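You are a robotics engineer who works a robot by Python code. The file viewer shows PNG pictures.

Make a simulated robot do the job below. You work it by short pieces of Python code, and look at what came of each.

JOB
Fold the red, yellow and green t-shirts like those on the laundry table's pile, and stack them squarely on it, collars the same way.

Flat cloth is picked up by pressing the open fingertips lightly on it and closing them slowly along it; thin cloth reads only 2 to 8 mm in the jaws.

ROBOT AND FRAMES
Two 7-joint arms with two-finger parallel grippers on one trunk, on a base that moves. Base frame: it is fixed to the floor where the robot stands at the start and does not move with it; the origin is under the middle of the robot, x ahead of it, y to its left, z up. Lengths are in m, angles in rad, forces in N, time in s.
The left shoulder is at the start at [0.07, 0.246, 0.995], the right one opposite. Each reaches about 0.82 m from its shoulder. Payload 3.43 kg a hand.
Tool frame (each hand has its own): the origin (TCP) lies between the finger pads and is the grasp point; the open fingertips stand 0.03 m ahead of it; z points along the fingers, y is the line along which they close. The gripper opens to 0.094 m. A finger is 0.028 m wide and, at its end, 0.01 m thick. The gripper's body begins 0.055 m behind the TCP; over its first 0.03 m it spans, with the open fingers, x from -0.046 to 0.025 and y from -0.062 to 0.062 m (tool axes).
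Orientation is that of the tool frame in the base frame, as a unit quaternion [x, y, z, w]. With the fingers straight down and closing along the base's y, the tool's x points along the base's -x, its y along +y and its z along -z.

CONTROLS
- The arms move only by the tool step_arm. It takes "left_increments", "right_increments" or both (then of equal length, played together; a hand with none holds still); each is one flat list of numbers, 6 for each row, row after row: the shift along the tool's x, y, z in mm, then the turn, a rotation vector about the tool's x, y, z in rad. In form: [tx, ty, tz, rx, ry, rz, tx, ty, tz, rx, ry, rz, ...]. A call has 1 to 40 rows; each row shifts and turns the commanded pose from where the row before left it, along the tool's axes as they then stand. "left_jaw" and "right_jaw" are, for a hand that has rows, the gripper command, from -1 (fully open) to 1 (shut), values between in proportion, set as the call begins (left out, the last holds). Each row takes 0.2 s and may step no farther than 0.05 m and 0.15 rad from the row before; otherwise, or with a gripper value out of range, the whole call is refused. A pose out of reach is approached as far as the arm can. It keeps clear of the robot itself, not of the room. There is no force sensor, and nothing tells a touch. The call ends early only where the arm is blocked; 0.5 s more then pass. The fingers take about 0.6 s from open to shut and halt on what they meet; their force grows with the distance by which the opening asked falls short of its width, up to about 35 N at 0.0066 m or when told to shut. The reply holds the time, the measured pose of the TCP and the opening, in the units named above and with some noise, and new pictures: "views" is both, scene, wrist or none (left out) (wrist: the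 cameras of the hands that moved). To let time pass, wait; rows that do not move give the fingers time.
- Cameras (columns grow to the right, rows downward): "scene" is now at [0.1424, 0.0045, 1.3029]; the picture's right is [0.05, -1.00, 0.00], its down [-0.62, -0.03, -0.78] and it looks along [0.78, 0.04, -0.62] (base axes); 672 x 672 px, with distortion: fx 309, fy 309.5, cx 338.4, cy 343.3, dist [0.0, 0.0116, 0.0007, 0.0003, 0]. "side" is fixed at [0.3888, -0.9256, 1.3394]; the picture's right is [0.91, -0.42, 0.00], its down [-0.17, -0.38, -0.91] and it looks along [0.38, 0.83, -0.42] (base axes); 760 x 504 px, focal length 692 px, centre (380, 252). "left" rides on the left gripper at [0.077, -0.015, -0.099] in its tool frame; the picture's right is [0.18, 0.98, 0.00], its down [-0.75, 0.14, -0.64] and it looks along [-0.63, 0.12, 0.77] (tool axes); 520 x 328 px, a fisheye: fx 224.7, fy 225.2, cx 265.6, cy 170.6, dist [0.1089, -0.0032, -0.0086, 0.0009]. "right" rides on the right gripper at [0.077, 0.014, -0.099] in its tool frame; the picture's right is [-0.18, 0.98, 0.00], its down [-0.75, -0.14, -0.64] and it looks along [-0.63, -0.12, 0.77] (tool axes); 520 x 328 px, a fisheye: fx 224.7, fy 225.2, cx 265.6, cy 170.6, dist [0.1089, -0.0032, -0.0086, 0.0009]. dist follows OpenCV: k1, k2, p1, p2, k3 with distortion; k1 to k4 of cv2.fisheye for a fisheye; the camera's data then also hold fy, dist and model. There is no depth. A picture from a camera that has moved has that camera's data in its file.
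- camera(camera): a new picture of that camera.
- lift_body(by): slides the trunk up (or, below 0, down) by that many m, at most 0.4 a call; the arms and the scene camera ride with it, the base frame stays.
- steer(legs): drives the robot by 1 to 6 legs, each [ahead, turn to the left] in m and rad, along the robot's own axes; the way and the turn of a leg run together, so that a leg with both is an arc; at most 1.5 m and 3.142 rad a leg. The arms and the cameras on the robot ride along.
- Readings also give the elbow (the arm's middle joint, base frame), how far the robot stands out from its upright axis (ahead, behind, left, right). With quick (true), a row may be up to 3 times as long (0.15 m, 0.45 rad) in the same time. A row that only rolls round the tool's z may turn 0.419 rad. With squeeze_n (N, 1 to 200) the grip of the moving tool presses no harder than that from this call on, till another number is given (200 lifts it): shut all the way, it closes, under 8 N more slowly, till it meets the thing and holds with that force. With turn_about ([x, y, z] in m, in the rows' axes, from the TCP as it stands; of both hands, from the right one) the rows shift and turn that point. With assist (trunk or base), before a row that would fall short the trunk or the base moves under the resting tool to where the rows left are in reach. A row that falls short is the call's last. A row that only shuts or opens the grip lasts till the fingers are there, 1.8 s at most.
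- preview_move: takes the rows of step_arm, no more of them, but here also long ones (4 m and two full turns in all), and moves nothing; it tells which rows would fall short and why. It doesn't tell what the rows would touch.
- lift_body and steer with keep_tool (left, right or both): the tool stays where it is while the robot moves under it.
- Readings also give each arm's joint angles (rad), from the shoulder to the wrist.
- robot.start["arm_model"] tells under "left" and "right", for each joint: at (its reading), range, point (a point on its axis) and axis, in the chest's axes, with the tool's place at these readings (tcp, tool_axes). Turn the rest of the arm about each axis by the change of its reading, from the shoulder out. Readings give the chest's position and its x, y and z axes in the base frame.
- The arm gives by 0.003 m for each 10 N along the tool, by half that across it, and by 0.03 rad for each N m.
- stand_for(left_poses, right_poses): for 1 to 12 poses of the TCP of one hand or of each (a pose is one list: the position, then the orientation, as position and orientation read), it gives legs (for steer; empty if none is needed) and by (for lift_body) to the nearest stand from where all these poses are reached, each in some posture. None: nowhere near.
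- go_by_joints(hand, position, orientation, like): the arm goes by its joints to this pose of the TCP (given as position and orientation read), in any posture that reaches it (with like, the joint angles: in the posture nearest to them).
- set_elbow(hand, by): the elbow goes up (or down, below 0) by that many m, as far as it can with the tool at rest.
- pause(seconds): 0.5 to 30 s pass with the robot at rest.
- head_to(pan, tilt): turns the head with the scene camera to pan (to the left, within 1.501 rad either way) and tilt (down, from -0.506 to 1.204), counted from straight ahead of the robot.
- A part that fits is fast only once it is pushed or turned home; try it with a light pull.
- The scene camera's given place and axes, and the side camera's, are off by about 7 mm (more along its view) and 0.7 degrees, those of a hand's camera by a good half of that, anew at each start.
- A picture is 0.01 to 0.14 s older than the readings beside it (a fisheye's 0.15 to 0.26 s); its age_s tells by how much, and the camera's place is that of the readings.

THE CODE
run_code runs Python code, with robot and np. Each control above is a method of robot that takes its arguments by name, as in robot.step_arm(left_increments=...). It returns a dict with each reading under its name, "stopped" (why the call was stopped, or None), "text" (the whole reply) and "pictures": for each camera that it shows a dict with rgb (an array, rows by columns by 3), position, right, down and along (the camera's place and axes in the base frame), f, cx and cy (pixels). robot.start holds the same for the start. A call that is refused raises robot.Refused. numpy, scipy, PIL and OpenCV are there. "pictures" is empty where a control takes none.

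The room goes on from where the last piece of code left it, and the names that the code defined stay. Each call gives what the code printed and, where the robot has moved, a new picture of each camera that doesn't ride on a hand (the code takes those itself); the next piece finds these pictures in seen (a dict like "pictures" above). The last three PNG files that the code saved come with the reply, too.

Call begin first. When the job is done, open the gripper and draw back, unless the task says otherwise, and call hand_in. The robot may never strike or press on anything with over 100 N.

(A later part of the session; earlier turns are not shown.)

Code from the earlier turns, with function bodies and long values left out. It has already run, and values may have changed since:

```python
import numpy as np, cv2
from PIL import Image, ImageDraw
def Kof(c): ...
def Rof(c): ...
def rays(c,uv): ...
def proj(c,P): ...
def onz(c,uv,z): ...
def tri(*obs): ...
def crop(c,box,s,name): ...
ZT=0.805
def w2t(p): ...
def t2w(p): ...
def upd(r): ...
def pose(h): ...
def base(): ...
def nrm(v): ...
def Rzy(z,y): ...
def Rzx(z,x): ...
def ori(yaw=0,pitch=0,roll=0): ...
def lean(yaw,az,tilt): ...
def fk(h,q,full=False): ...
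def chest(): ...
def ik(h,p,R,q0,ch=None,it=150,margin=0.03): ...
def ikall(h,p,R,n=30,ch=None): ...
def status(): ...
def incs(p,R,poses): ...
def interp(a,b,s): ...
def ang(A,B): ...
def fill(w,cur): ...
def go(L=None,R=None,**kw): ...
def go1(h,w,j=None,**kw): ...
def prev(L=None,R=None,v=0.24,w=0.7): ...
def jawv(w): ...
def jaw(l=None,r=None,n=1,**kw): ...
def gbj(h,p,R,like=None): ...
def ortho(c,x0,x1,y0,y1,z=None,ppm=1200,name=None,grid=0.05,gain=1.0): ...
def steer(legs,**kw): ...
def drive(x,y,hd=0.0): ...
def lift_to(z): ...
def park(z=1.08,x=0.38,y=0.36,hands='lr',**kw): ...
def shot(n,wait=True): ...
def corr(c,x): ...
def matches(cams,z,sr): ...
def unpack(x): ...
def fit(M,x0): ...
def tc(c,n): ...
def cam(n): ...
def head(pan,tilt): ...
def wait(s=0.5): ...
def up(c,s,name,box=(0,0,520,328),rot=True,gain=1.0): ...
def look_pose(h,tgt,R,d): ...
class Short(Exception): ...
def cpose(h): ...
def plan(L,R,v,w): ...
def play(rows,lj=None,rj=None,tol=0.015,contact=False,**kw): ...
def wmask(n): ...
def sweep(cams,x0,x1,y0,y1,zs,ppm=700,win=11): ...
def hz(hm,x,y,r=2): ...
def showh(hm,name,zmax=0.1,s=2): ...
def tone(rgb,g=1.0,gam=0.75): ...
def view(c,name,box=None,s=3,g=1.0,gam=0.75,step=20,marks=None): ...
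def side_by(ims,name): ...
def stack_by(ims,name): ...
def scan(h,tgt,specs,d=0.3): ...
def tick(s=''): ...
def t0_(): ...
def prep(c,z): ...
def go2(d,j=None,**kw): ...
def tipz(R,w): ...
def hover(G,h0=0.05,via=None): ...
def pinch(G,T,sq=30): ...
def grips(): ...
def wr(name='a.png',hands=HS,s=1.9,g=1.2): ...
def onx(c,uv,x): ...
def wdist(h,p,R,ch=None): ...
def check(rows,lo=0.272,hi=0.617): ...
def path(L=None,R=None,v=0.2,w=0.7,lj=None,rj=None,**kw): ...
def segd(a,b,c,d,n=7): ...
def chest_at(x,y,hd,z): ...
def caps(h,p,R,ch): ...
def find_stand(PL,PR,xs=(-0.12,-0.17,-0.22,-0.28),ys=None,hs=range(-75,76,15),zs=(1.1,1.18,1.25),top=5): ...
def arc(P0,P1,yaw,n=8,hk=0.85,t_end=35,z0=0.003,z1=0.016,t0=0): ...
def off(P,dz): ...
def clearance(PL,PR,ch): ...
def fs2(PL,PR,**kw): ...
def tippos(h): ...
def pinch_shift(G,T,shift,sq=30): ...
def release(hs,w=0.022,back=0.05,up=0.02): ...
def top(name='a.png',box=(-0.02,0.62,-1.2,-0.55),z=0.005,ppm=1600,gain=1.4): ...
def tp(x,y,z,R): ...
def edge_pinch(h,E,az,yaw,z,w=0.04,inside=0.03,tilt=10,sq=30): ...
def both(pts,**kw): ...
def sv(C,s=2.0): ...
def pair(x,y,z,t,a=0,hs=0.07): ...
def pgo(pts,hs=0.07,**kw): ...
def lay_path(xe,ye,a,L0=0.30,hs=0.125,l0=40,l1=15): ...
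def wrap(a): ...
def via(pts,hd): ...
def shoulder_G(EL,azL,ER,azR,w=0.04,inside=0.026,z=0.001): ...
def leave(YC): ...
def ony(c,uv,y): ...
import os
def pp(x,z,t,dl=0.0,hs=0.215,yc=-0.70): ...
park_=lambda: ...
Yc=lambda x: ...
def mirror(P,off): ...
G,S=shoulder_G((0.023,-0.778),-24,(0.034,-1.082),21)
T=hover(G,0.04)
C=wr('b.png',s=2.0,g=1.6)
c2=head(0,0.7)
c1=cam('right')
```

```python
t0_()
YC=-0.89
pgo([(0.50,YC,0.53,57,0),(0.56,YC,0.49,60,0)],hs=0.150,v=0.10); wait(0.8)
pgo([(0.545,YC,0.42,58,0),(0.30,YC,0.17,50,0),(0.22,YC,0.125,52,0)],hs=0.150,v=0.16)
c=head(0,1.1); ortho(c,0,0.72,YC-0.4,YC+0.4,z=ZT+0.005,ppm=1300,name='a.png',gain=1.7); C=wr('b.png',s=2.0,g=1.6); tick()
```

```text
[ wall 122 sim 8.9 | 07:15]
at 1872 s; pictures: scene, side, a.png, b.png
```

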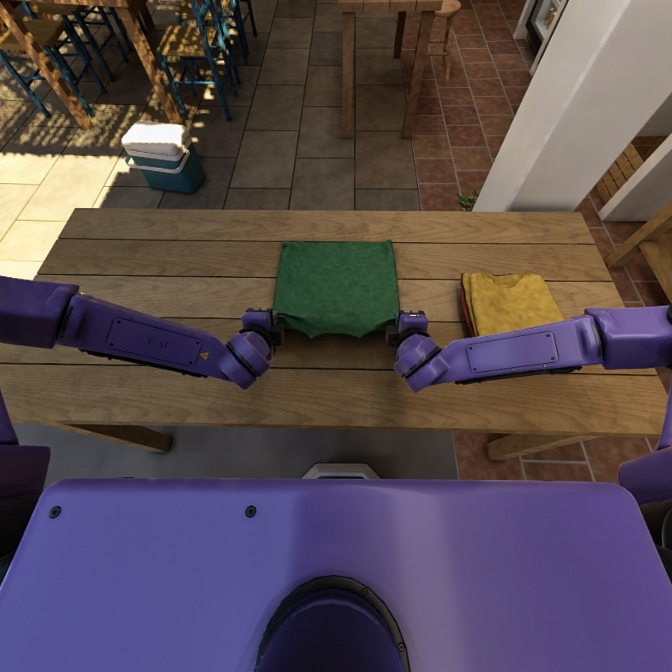

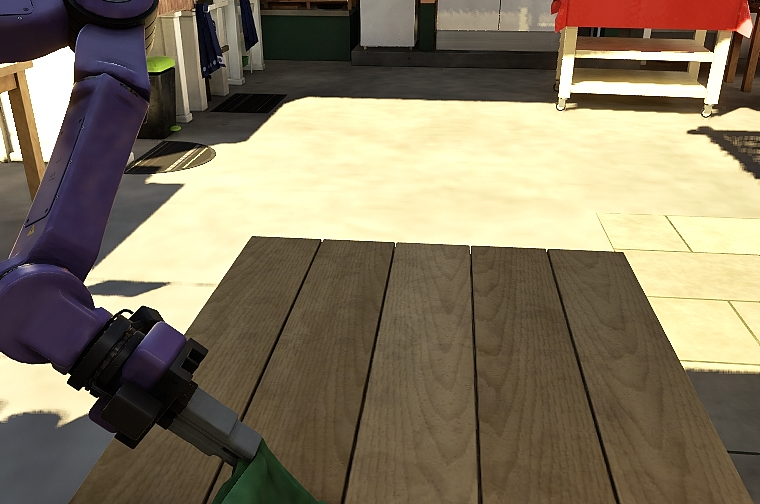

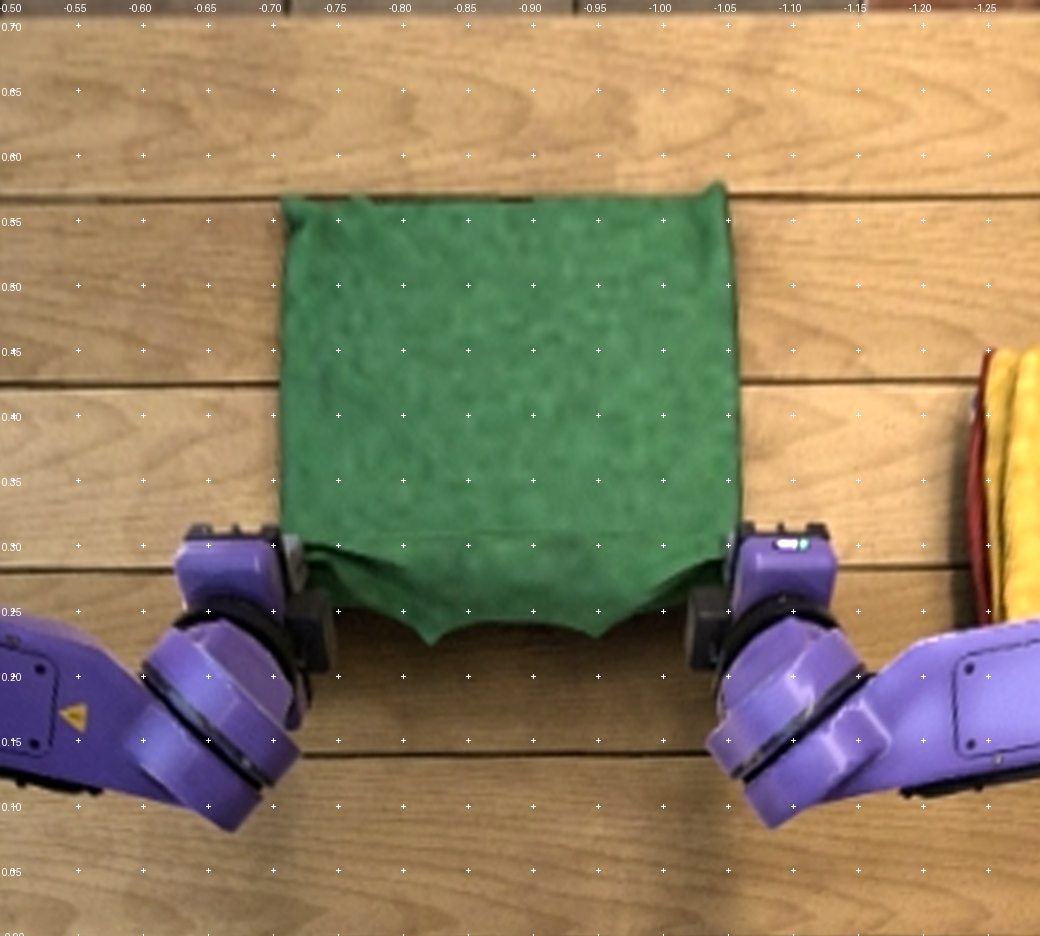

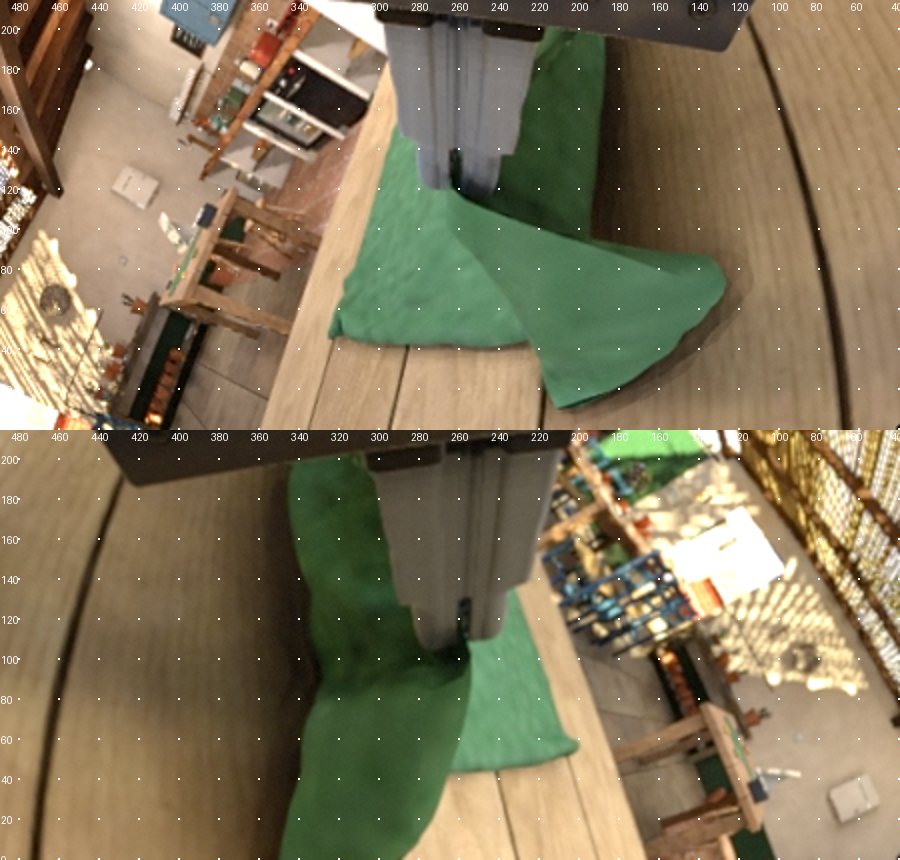

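```python
t0_()
P=[pair(0.21,YC,0.09,48,0,hs=0.115),pair(0.16,YC,0.07,44,0,hs=0.115),pair(0.12,YC,0.045,38,0,hs=0.115),pair(0.085,YC,0.02,35,0,hs=0.152)]
path(L=[p[0] for p in P],R=[p[1] for p in P],v=0.12); grips()
c=top('b.png',box=(-0.02,0.62,YC-0.33,YC+0.33),gain=1.8)
jaw(l=jawv(0.025),r=jawv(0.025),n=2); leave(YC); tick()
c=top('a.png',box=(-0.02,0.62,YC-0.33,YC+0.33),gain=1.8)
```

```text
grip {'left': 0.0025, 'right': 0.0021}
[ wall 58 sim 7.7 | 07:16]
at 1880 s; pictures: scene, side, b.png, a.png
```

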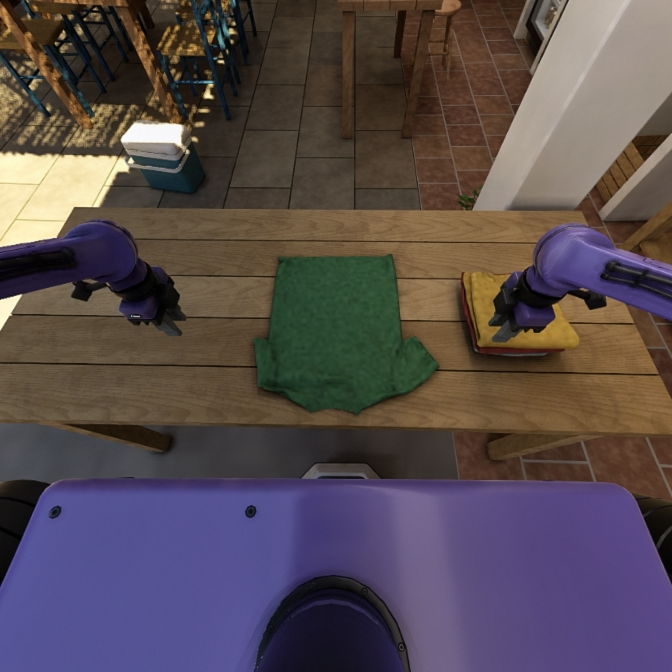

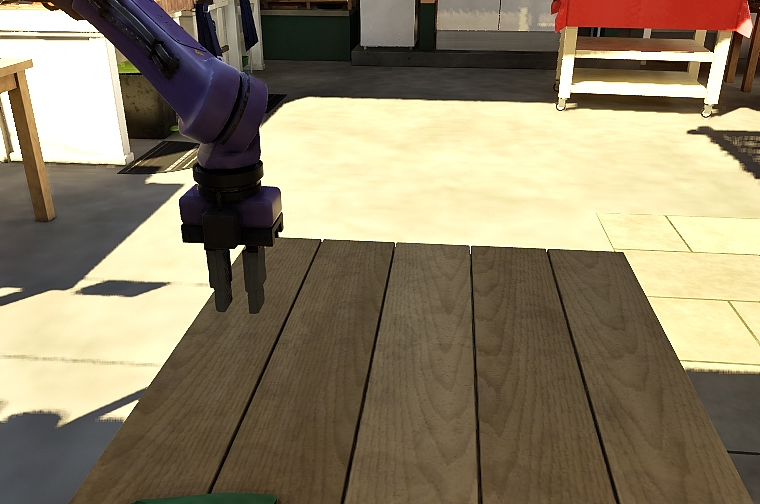

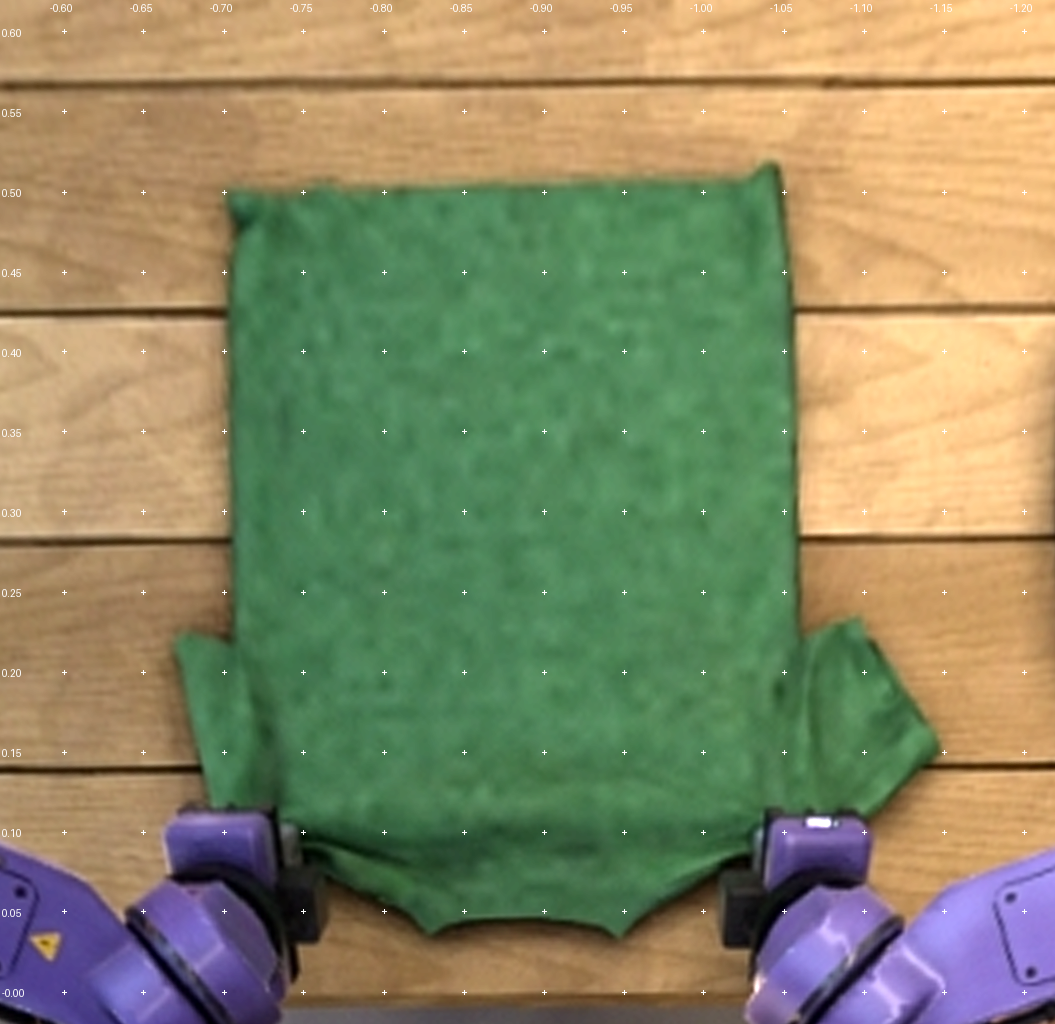

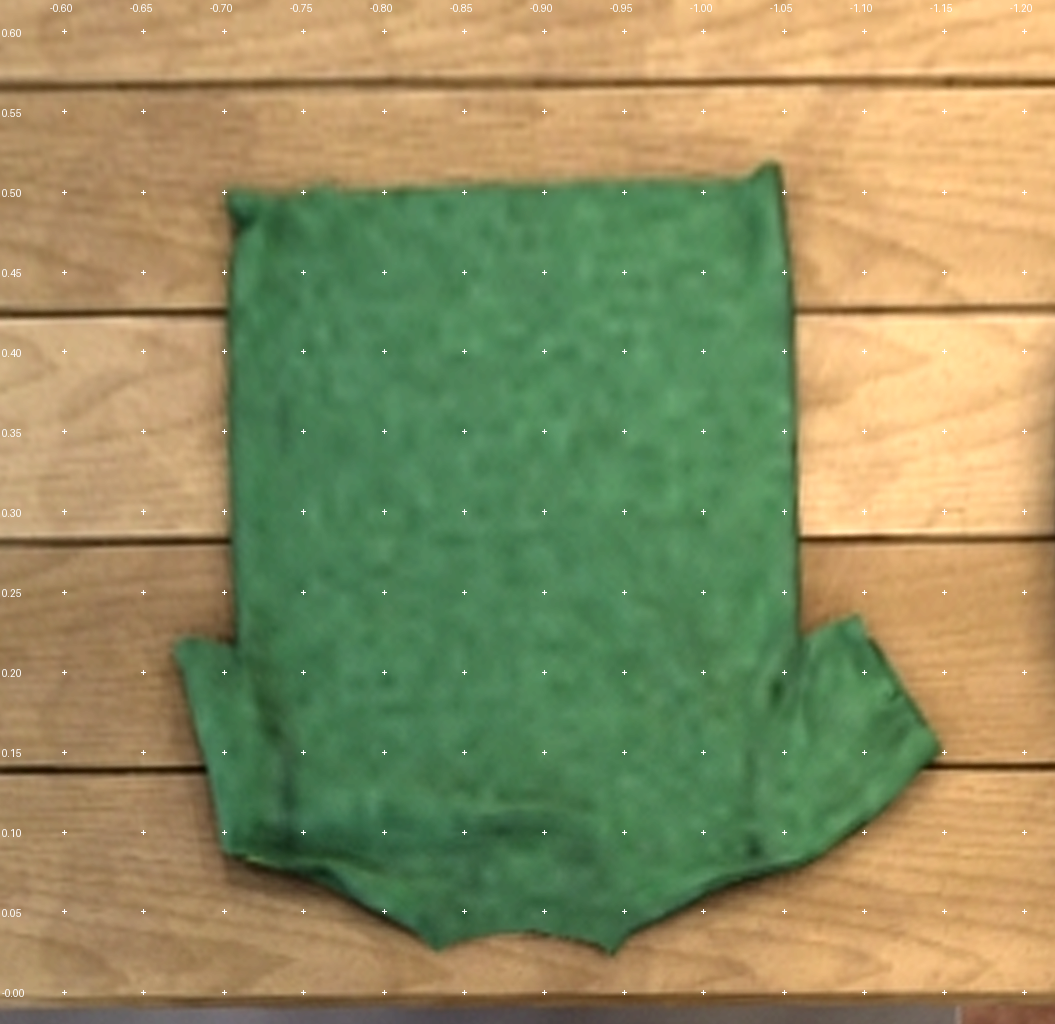

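```python
t0_()
go1('left',look_pose('left',[0.15,-0.71,ZT],lean(-90,-90,35),0.24),v=0.22,j=-1); wait(0.5); c1=cam('left')
go1('left',look_pose('left',[0.14,-0.73,ZT],lean(-90,0,0),0.24),v=0.22,j=-1); wait(0.5); c2=cam('left')
stack_by([view(c1,None,s=2.4,g=1.6),view(c2,None,s=2.4,g=1.6)],'a.png')
ortho(c2,0.04,0.26,-0.84,-0.63,z=ZT+0.008,ppm=3500,name='b.png',grid=0.02,gain=1.8); tick()
```

```text
[ wall 11 sim 4.2 | 07:17]
at 1884 s; pictures: scene, side, a.png, b.png
```

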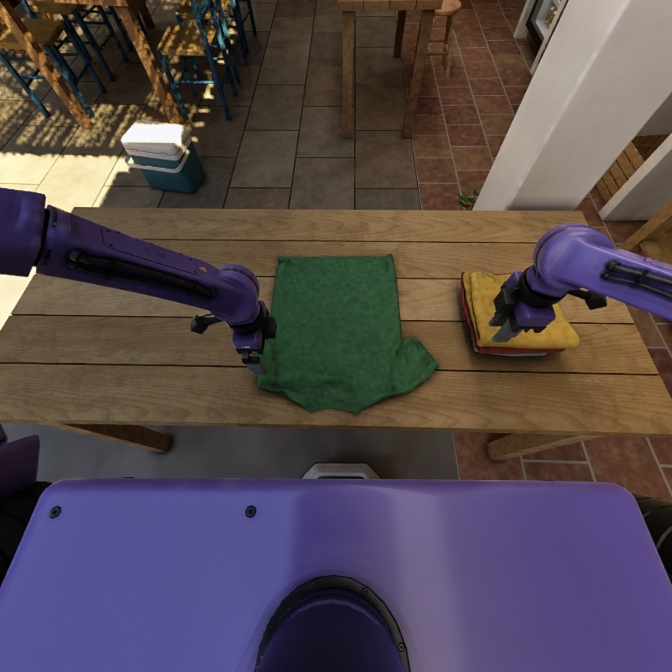

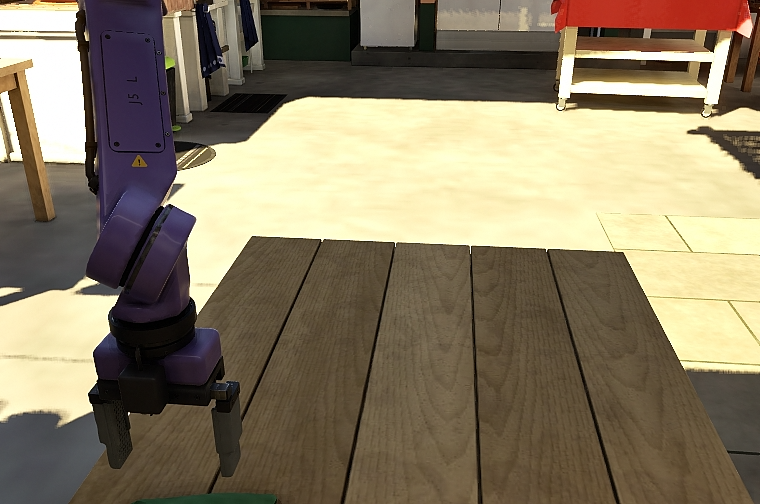

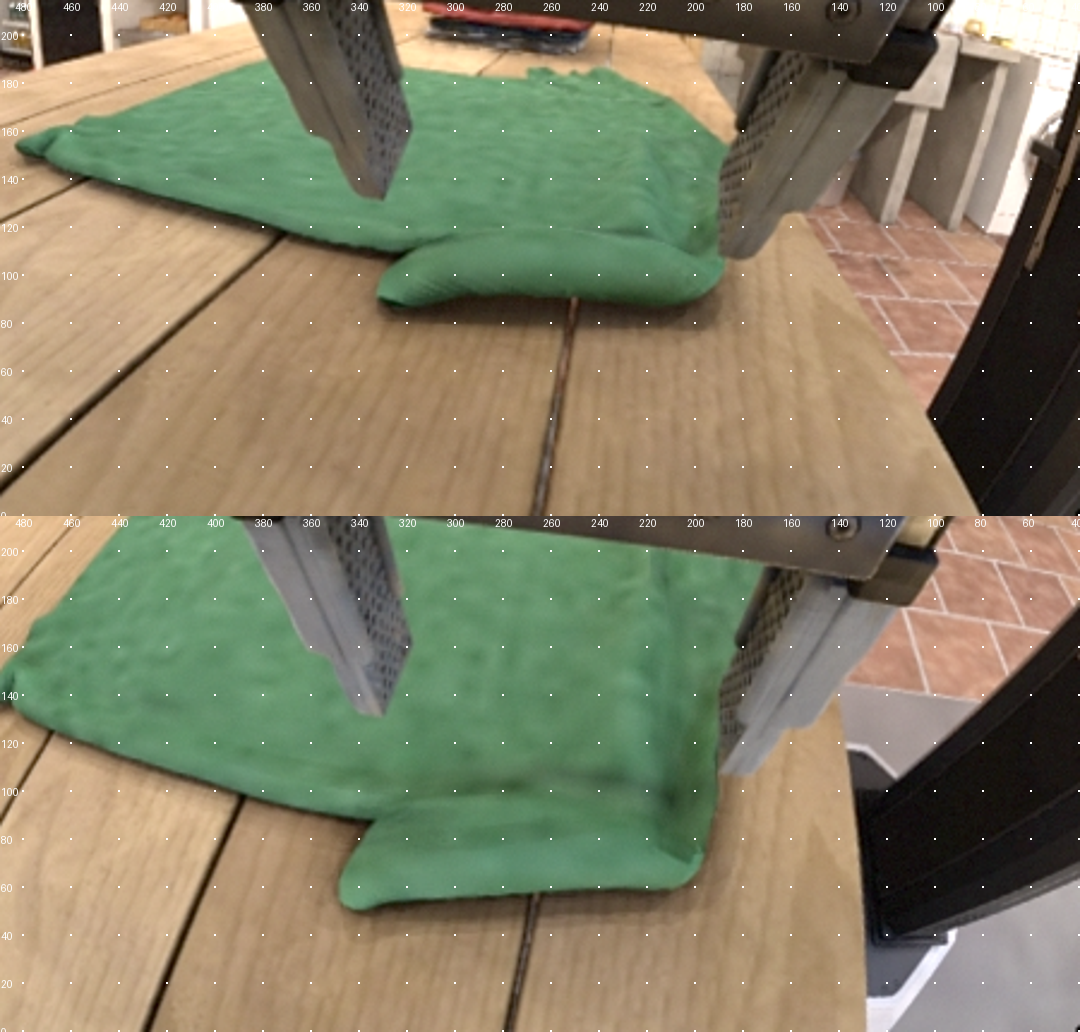

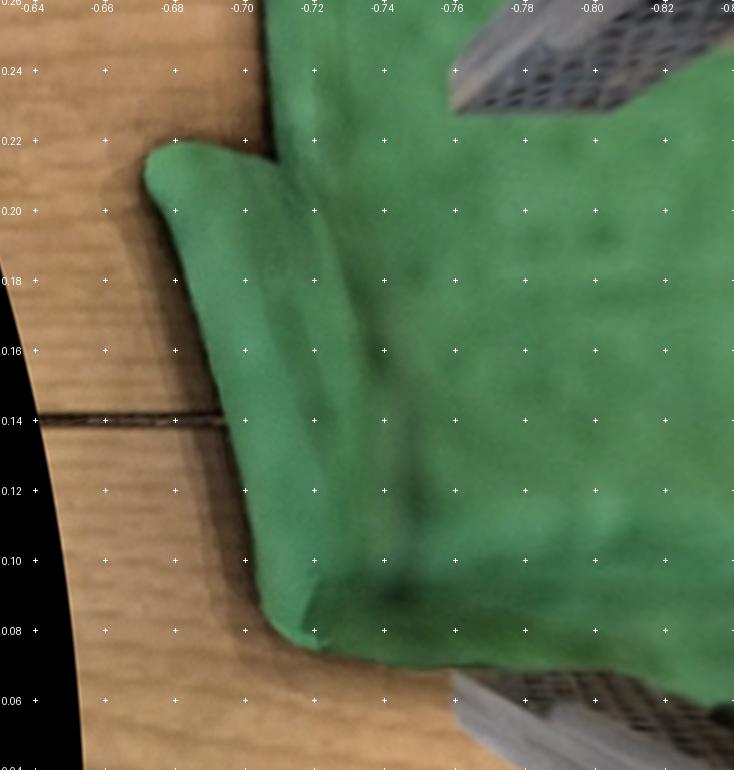

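```python
t0_()
go1('left',tp(0.15,-0.70,0.12,lean(-30,0,0)),v=0.22)
G={'left':(0.140,-0.697,lean(14,0,0),0.044,0.002)}
T=hover(G,0.04)
pinch_shift(G,T,{'left':np.array([0.001,-0.004])})
go1('left',[tp(0.142,-0.712,0.035,lean(12,90,3)),tp(0.145,-0.738,0.066,lean(8,90,15)),tp(0.147,-0.768,0.082,lean(5,90,35))],v=0.09); wait(0.5)
c1=cam('left'); view(c1,'b.png',s=2.4,g=1.6); grips()
c=top('a.png',box=(-0.02,0.62,YC-0.33,YC+0.33),gain=1.8); tick()
```

```text
down {'left': array([0.0008, 0.0012, 0.004 ])}
grip {'left': 0.0033, 'right': 0.0254}
grip {'left': 0.0033, 'right': 0.0254}
[ wall 70 sim 10.3 | 07:19]
at 1894 s; pictures: scene, side, b.png, a.png
```

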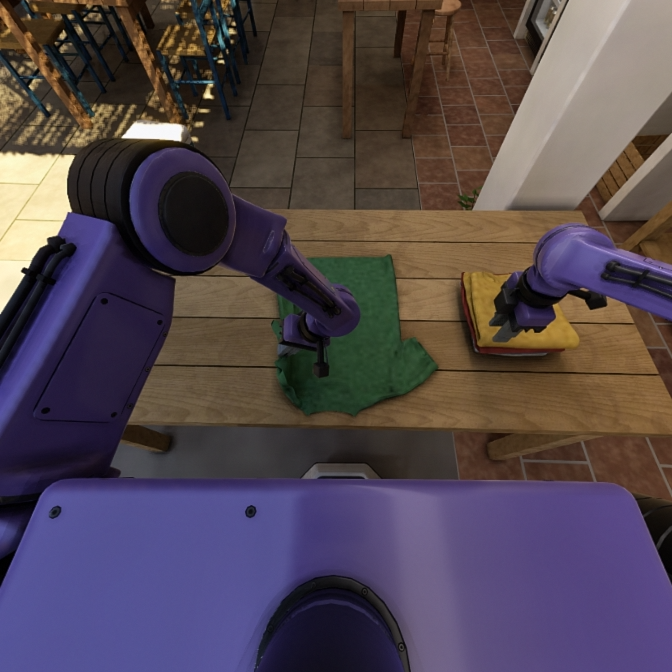

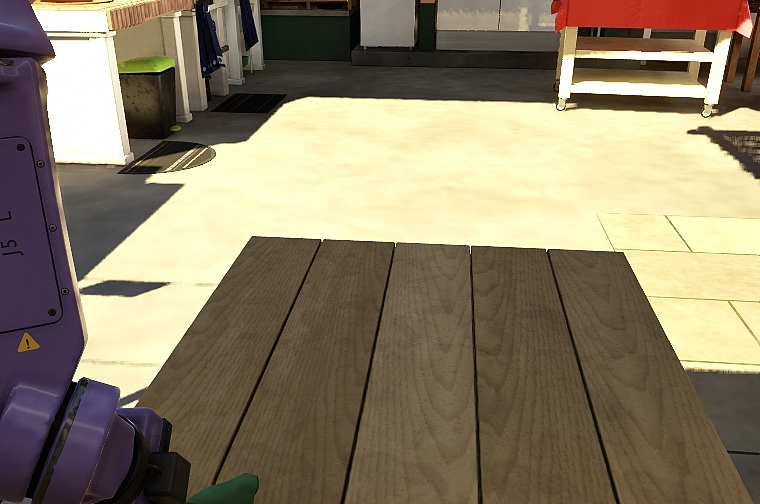

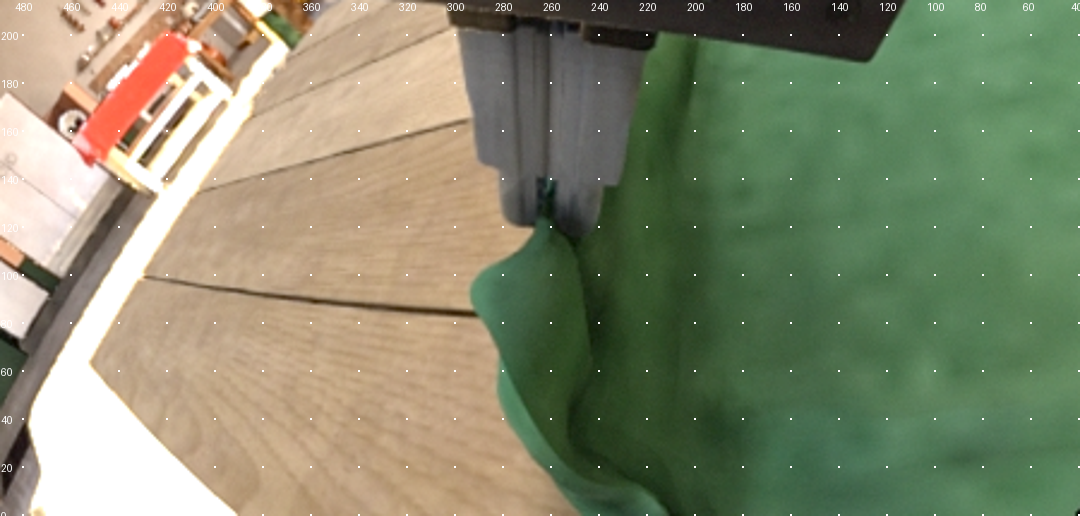

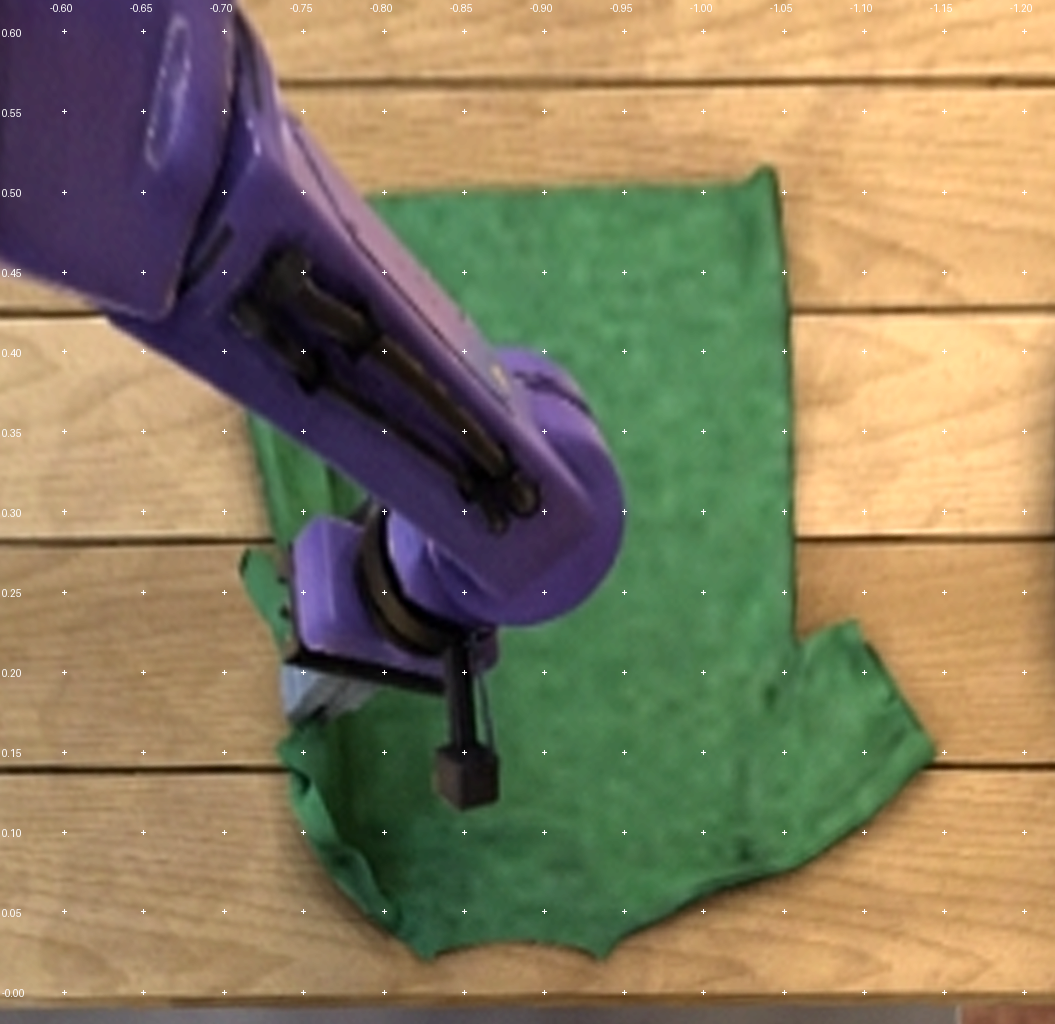

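```python
t0_()
go1('left',[tp(0.148,-0.785,0.068,lean(4,90,40)),tp(0.148,-0.805,0.045,lean(3,90,43)),tp(0.148,-0.808,0.026,lean(3,90,45))],v=0.07); wait(0.5)
c1=cam('left'); view(c1,'b.png',s=2.4,g=1.6); grips()
c=top('a.png',box=(-0.02,0.62,YC-0.33,YC+0.33),gain=1.8); tick()
```

```text
grip {'left': 0.0033, 'right': 0.0254}
[ wall 37 sim 2.5 | 07:20]
at 1897 s; pictures: scene, side, b.png, a.png
```

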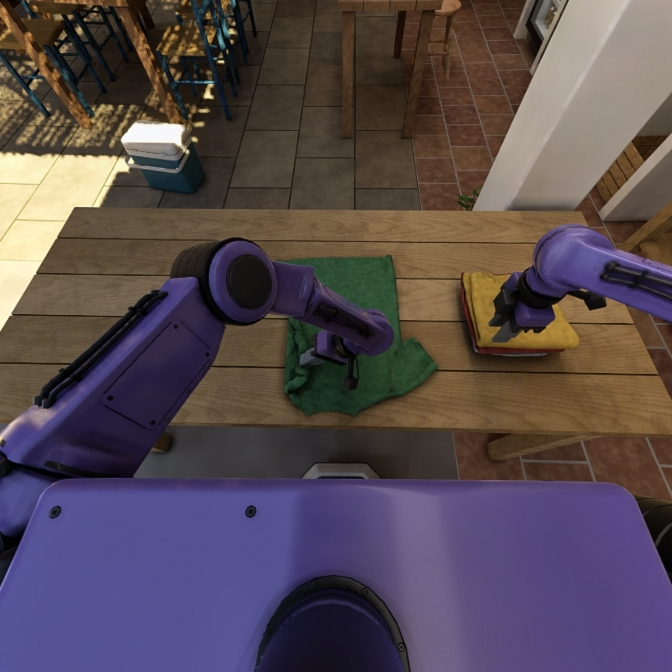

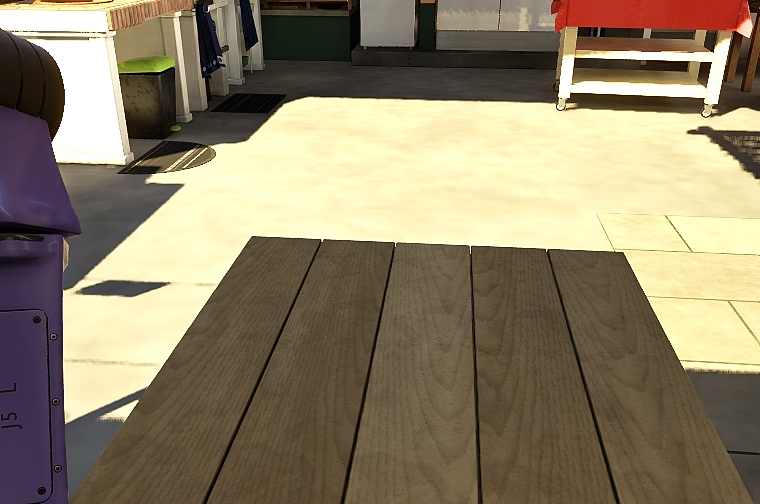

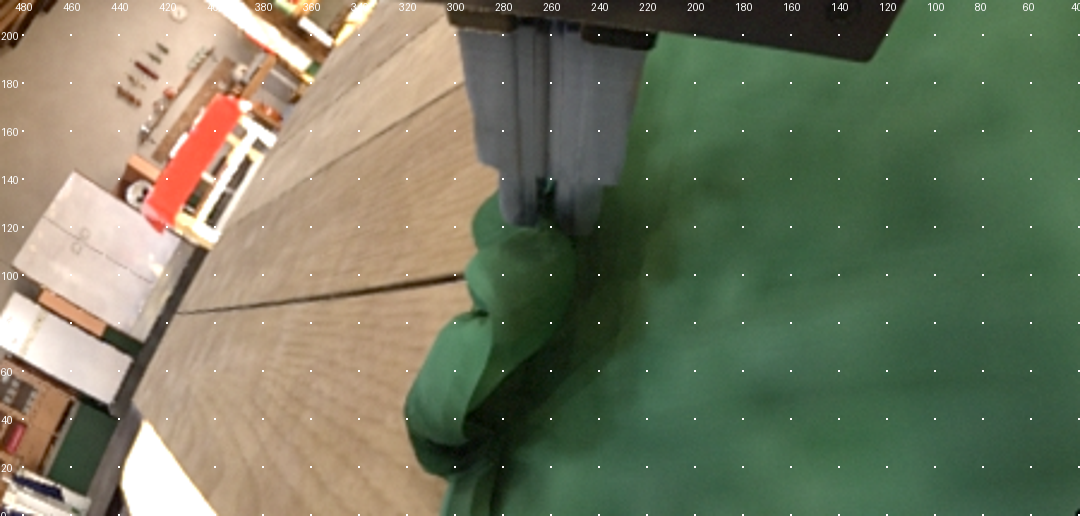

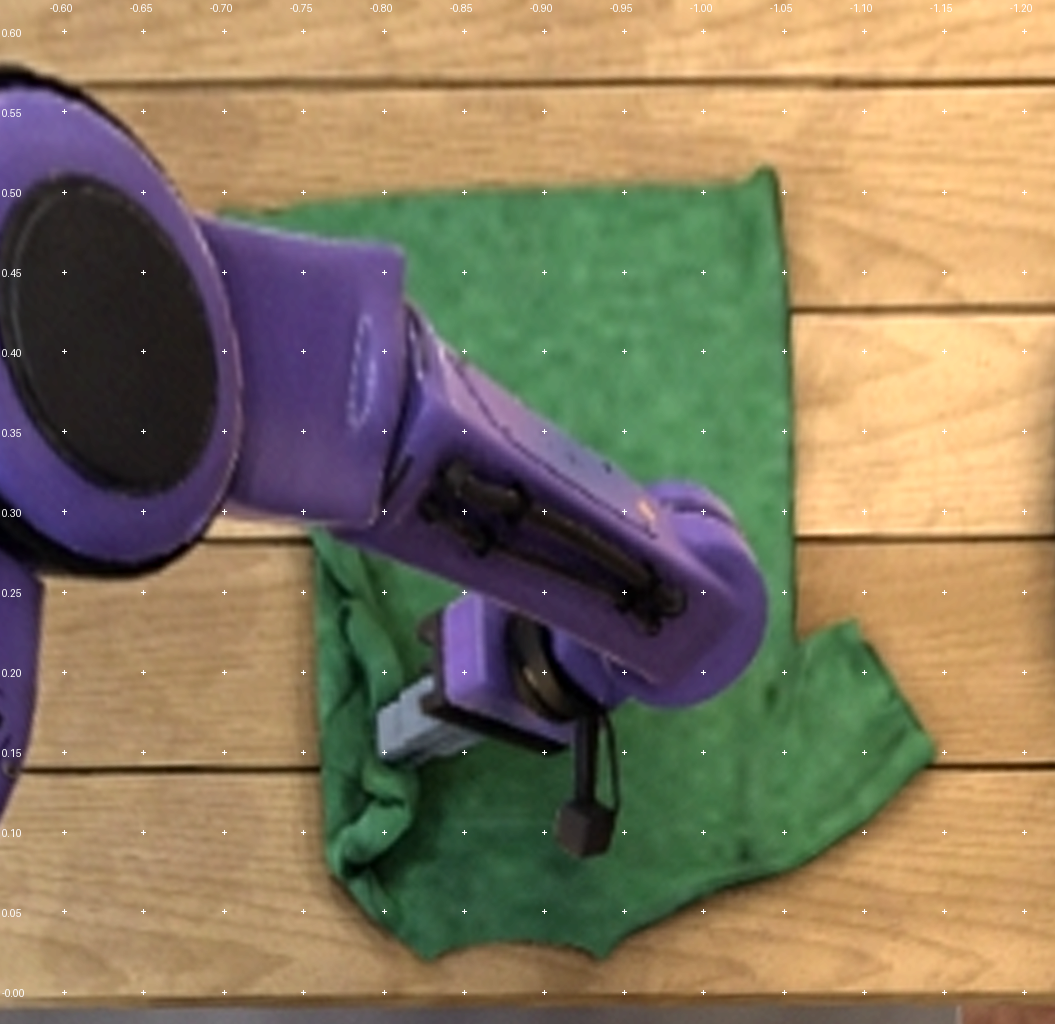

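```python
t0_()
release(['left'],w=0.025,back=0.04,up=0.025)
go1('left',[tp(0.15,-0.80,0.14,lean(-20,90,10)),look_pose('left',[0.15,-0.78,ZT],lean(-90,0,0),0.22)],v=0.22,j=-1); wait(0.5); c1=cam('left')
go1('left',look_pose('left',[0.15,-0.78,ZT],lean(-90,-90,28),0.23),v=0.22); wait(0.5); c2=cam('left')
stack_by([view(c1,None,s=2.4,g=1.6),view(c2,None,s=2.4,g=1.6)],'a.png')
ortho(c1,0.04,0.28,-0.88,-0.68,z=ZT+0.018,ppm=3500,name='b.png',grid=0.02,gain=1.8); tick()
```

```text
[ wall 52 sim 8.1 | 07:21]
at 1905 s; pictures: scene, side, a.png, b.png
```

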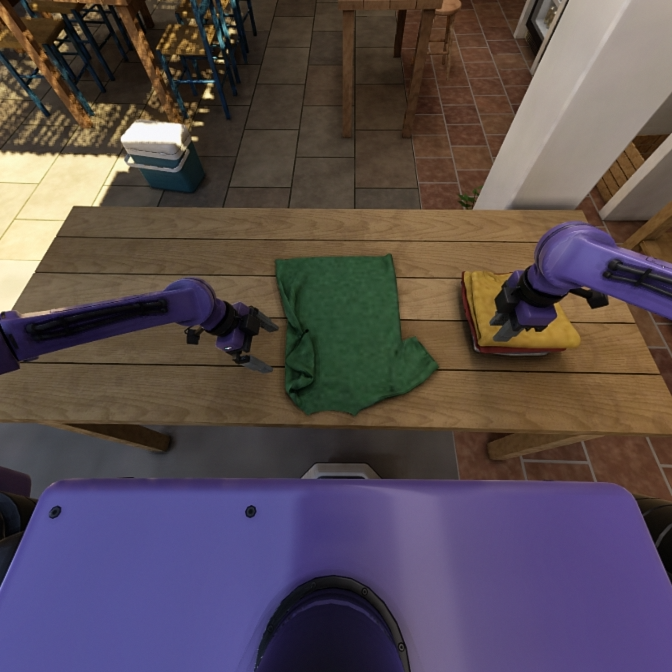

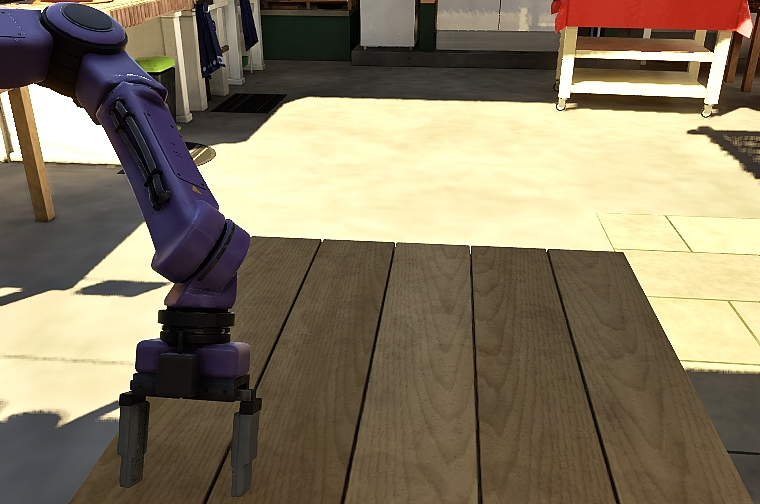

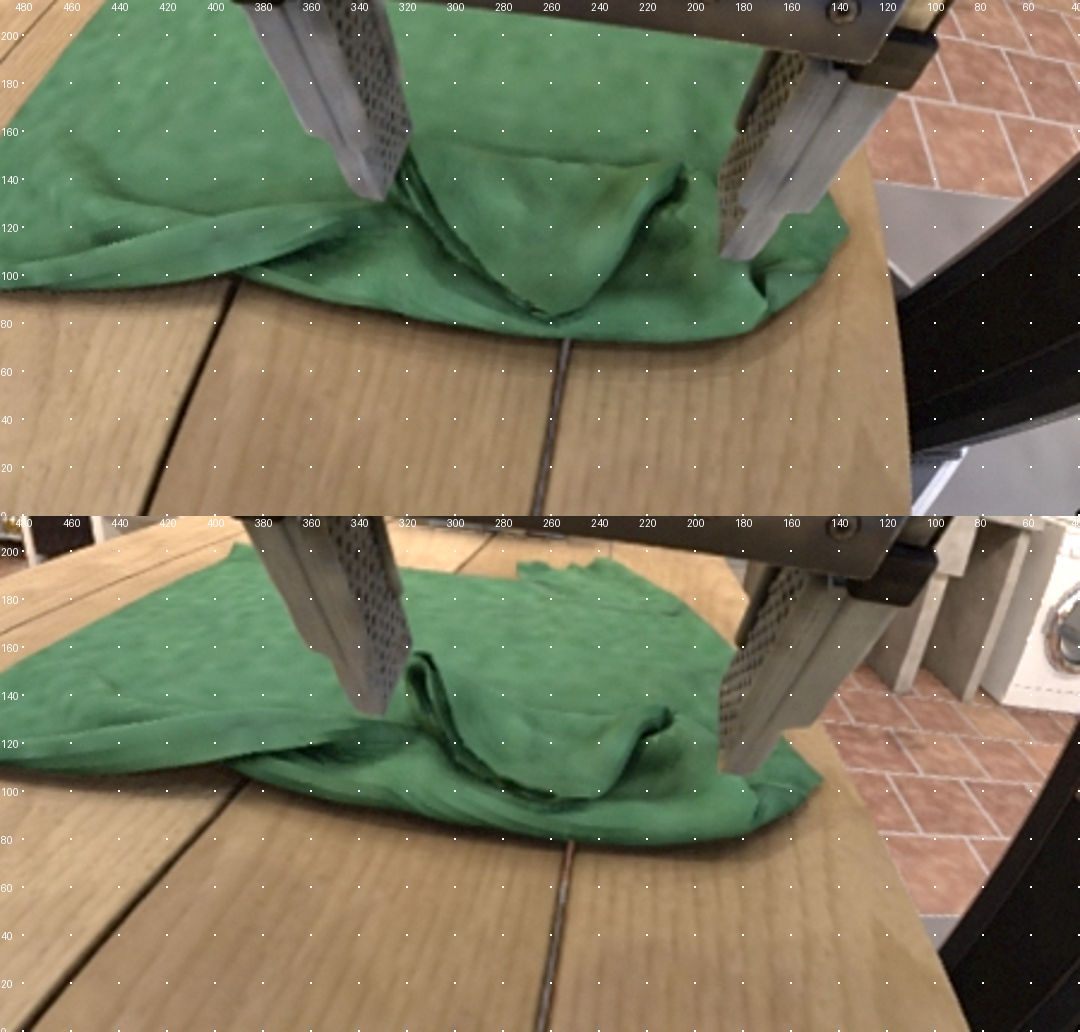

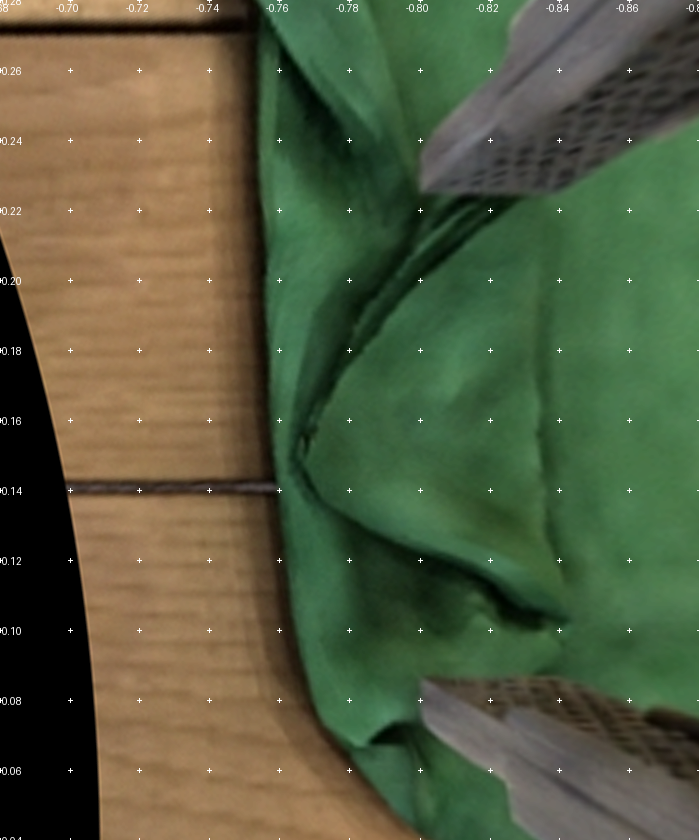

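```python
go1('left',look_pose('left',[0.15,-0.78,ZT],lean(-90,0,22),0.22),v=0.22); wait(0.5); c3=cam('left')
hm=sweep([c1,c2,c3],0.07,0.23,-0.87,-0.72,ZT+np.arange(-0.002,0.045,0.001),ppm=1500,win=15); showh(hm,'a.png',zmax=0.035,s=4)
for x,y in [(0.15,-0.762),(0.15,-0.77),(0.15,-0.78),(0.15,-0.79),(0.15,-0.80),(0.12,-0.775),(0.12,-0.785),(0.115,-0.79),(0.18,-0.765),(0.19,-0.775),(0.2,-0.78)]: print(x,y,round(hz(hm,x,y)-ZT,4))
```

```text
0.15 -0.762 0.005
0.15 -0.77 0.024
0.15 -0.78 0.025
0.15 -0.79 0.022
0.15 -0.8 0.018
0.12 -0.775 0.015
0.12 -0.785 0.014
0.115 -0.79 0.015
0.18 -0.765 0.007
0.19 -0.775 0.016
0.2 -0.78 0.019
at 1907 s; pictures: scene, side, a.png
```

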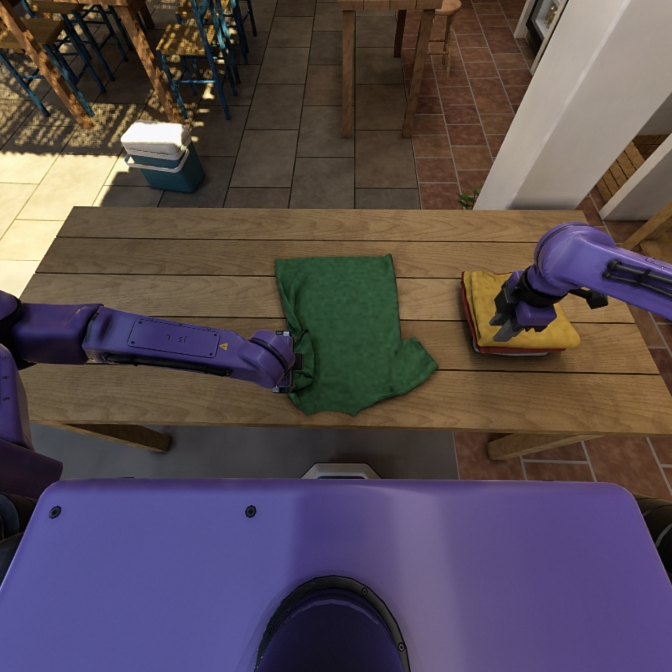

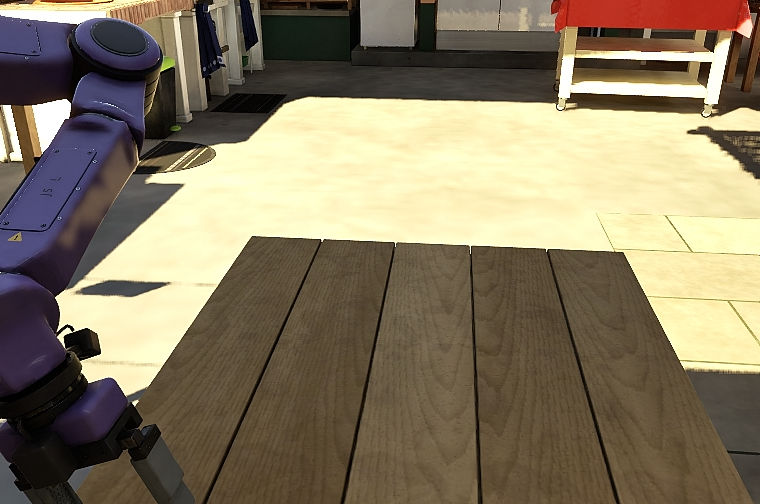

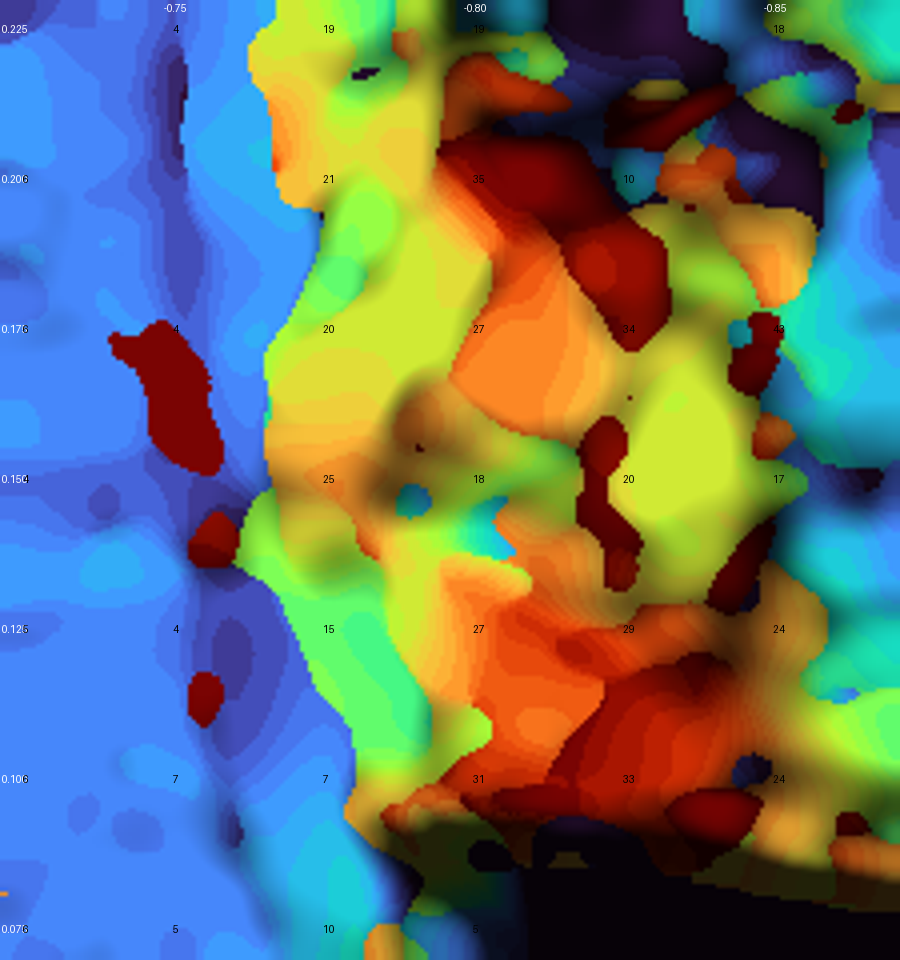

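```python
t0_()
G={'left':(0.152,-0.777,lean(-90,0,0),0.058,0.0135)}
T=hover(G,0.04)
go1('left',(T['left'],G['left'][2]),v=0.08); c1=cam('left')
jaw(l=1,squeeze_n=30); grips()
go1('left',[tp(0.148,-0.772,0.05,lean(-90,0,0)),tp(0.142,-0.765,0.09,lean(-90,0,0))],v=0.08); c2=cam('left'); grips()
stack_by([view(c1,None,s=2.2,g=1.6),view(c2,None,s=2.2,g=1.6)],'b.png'); tick()
```

```text
grip {'left': 0.0041, 'right': 0.0254}
grip {'left': 0.0041, 'right': 0.0254}
[ wall 69 sim 6.8 | 07:23]
at 1914 s; pictures: scene, side, b.png
```

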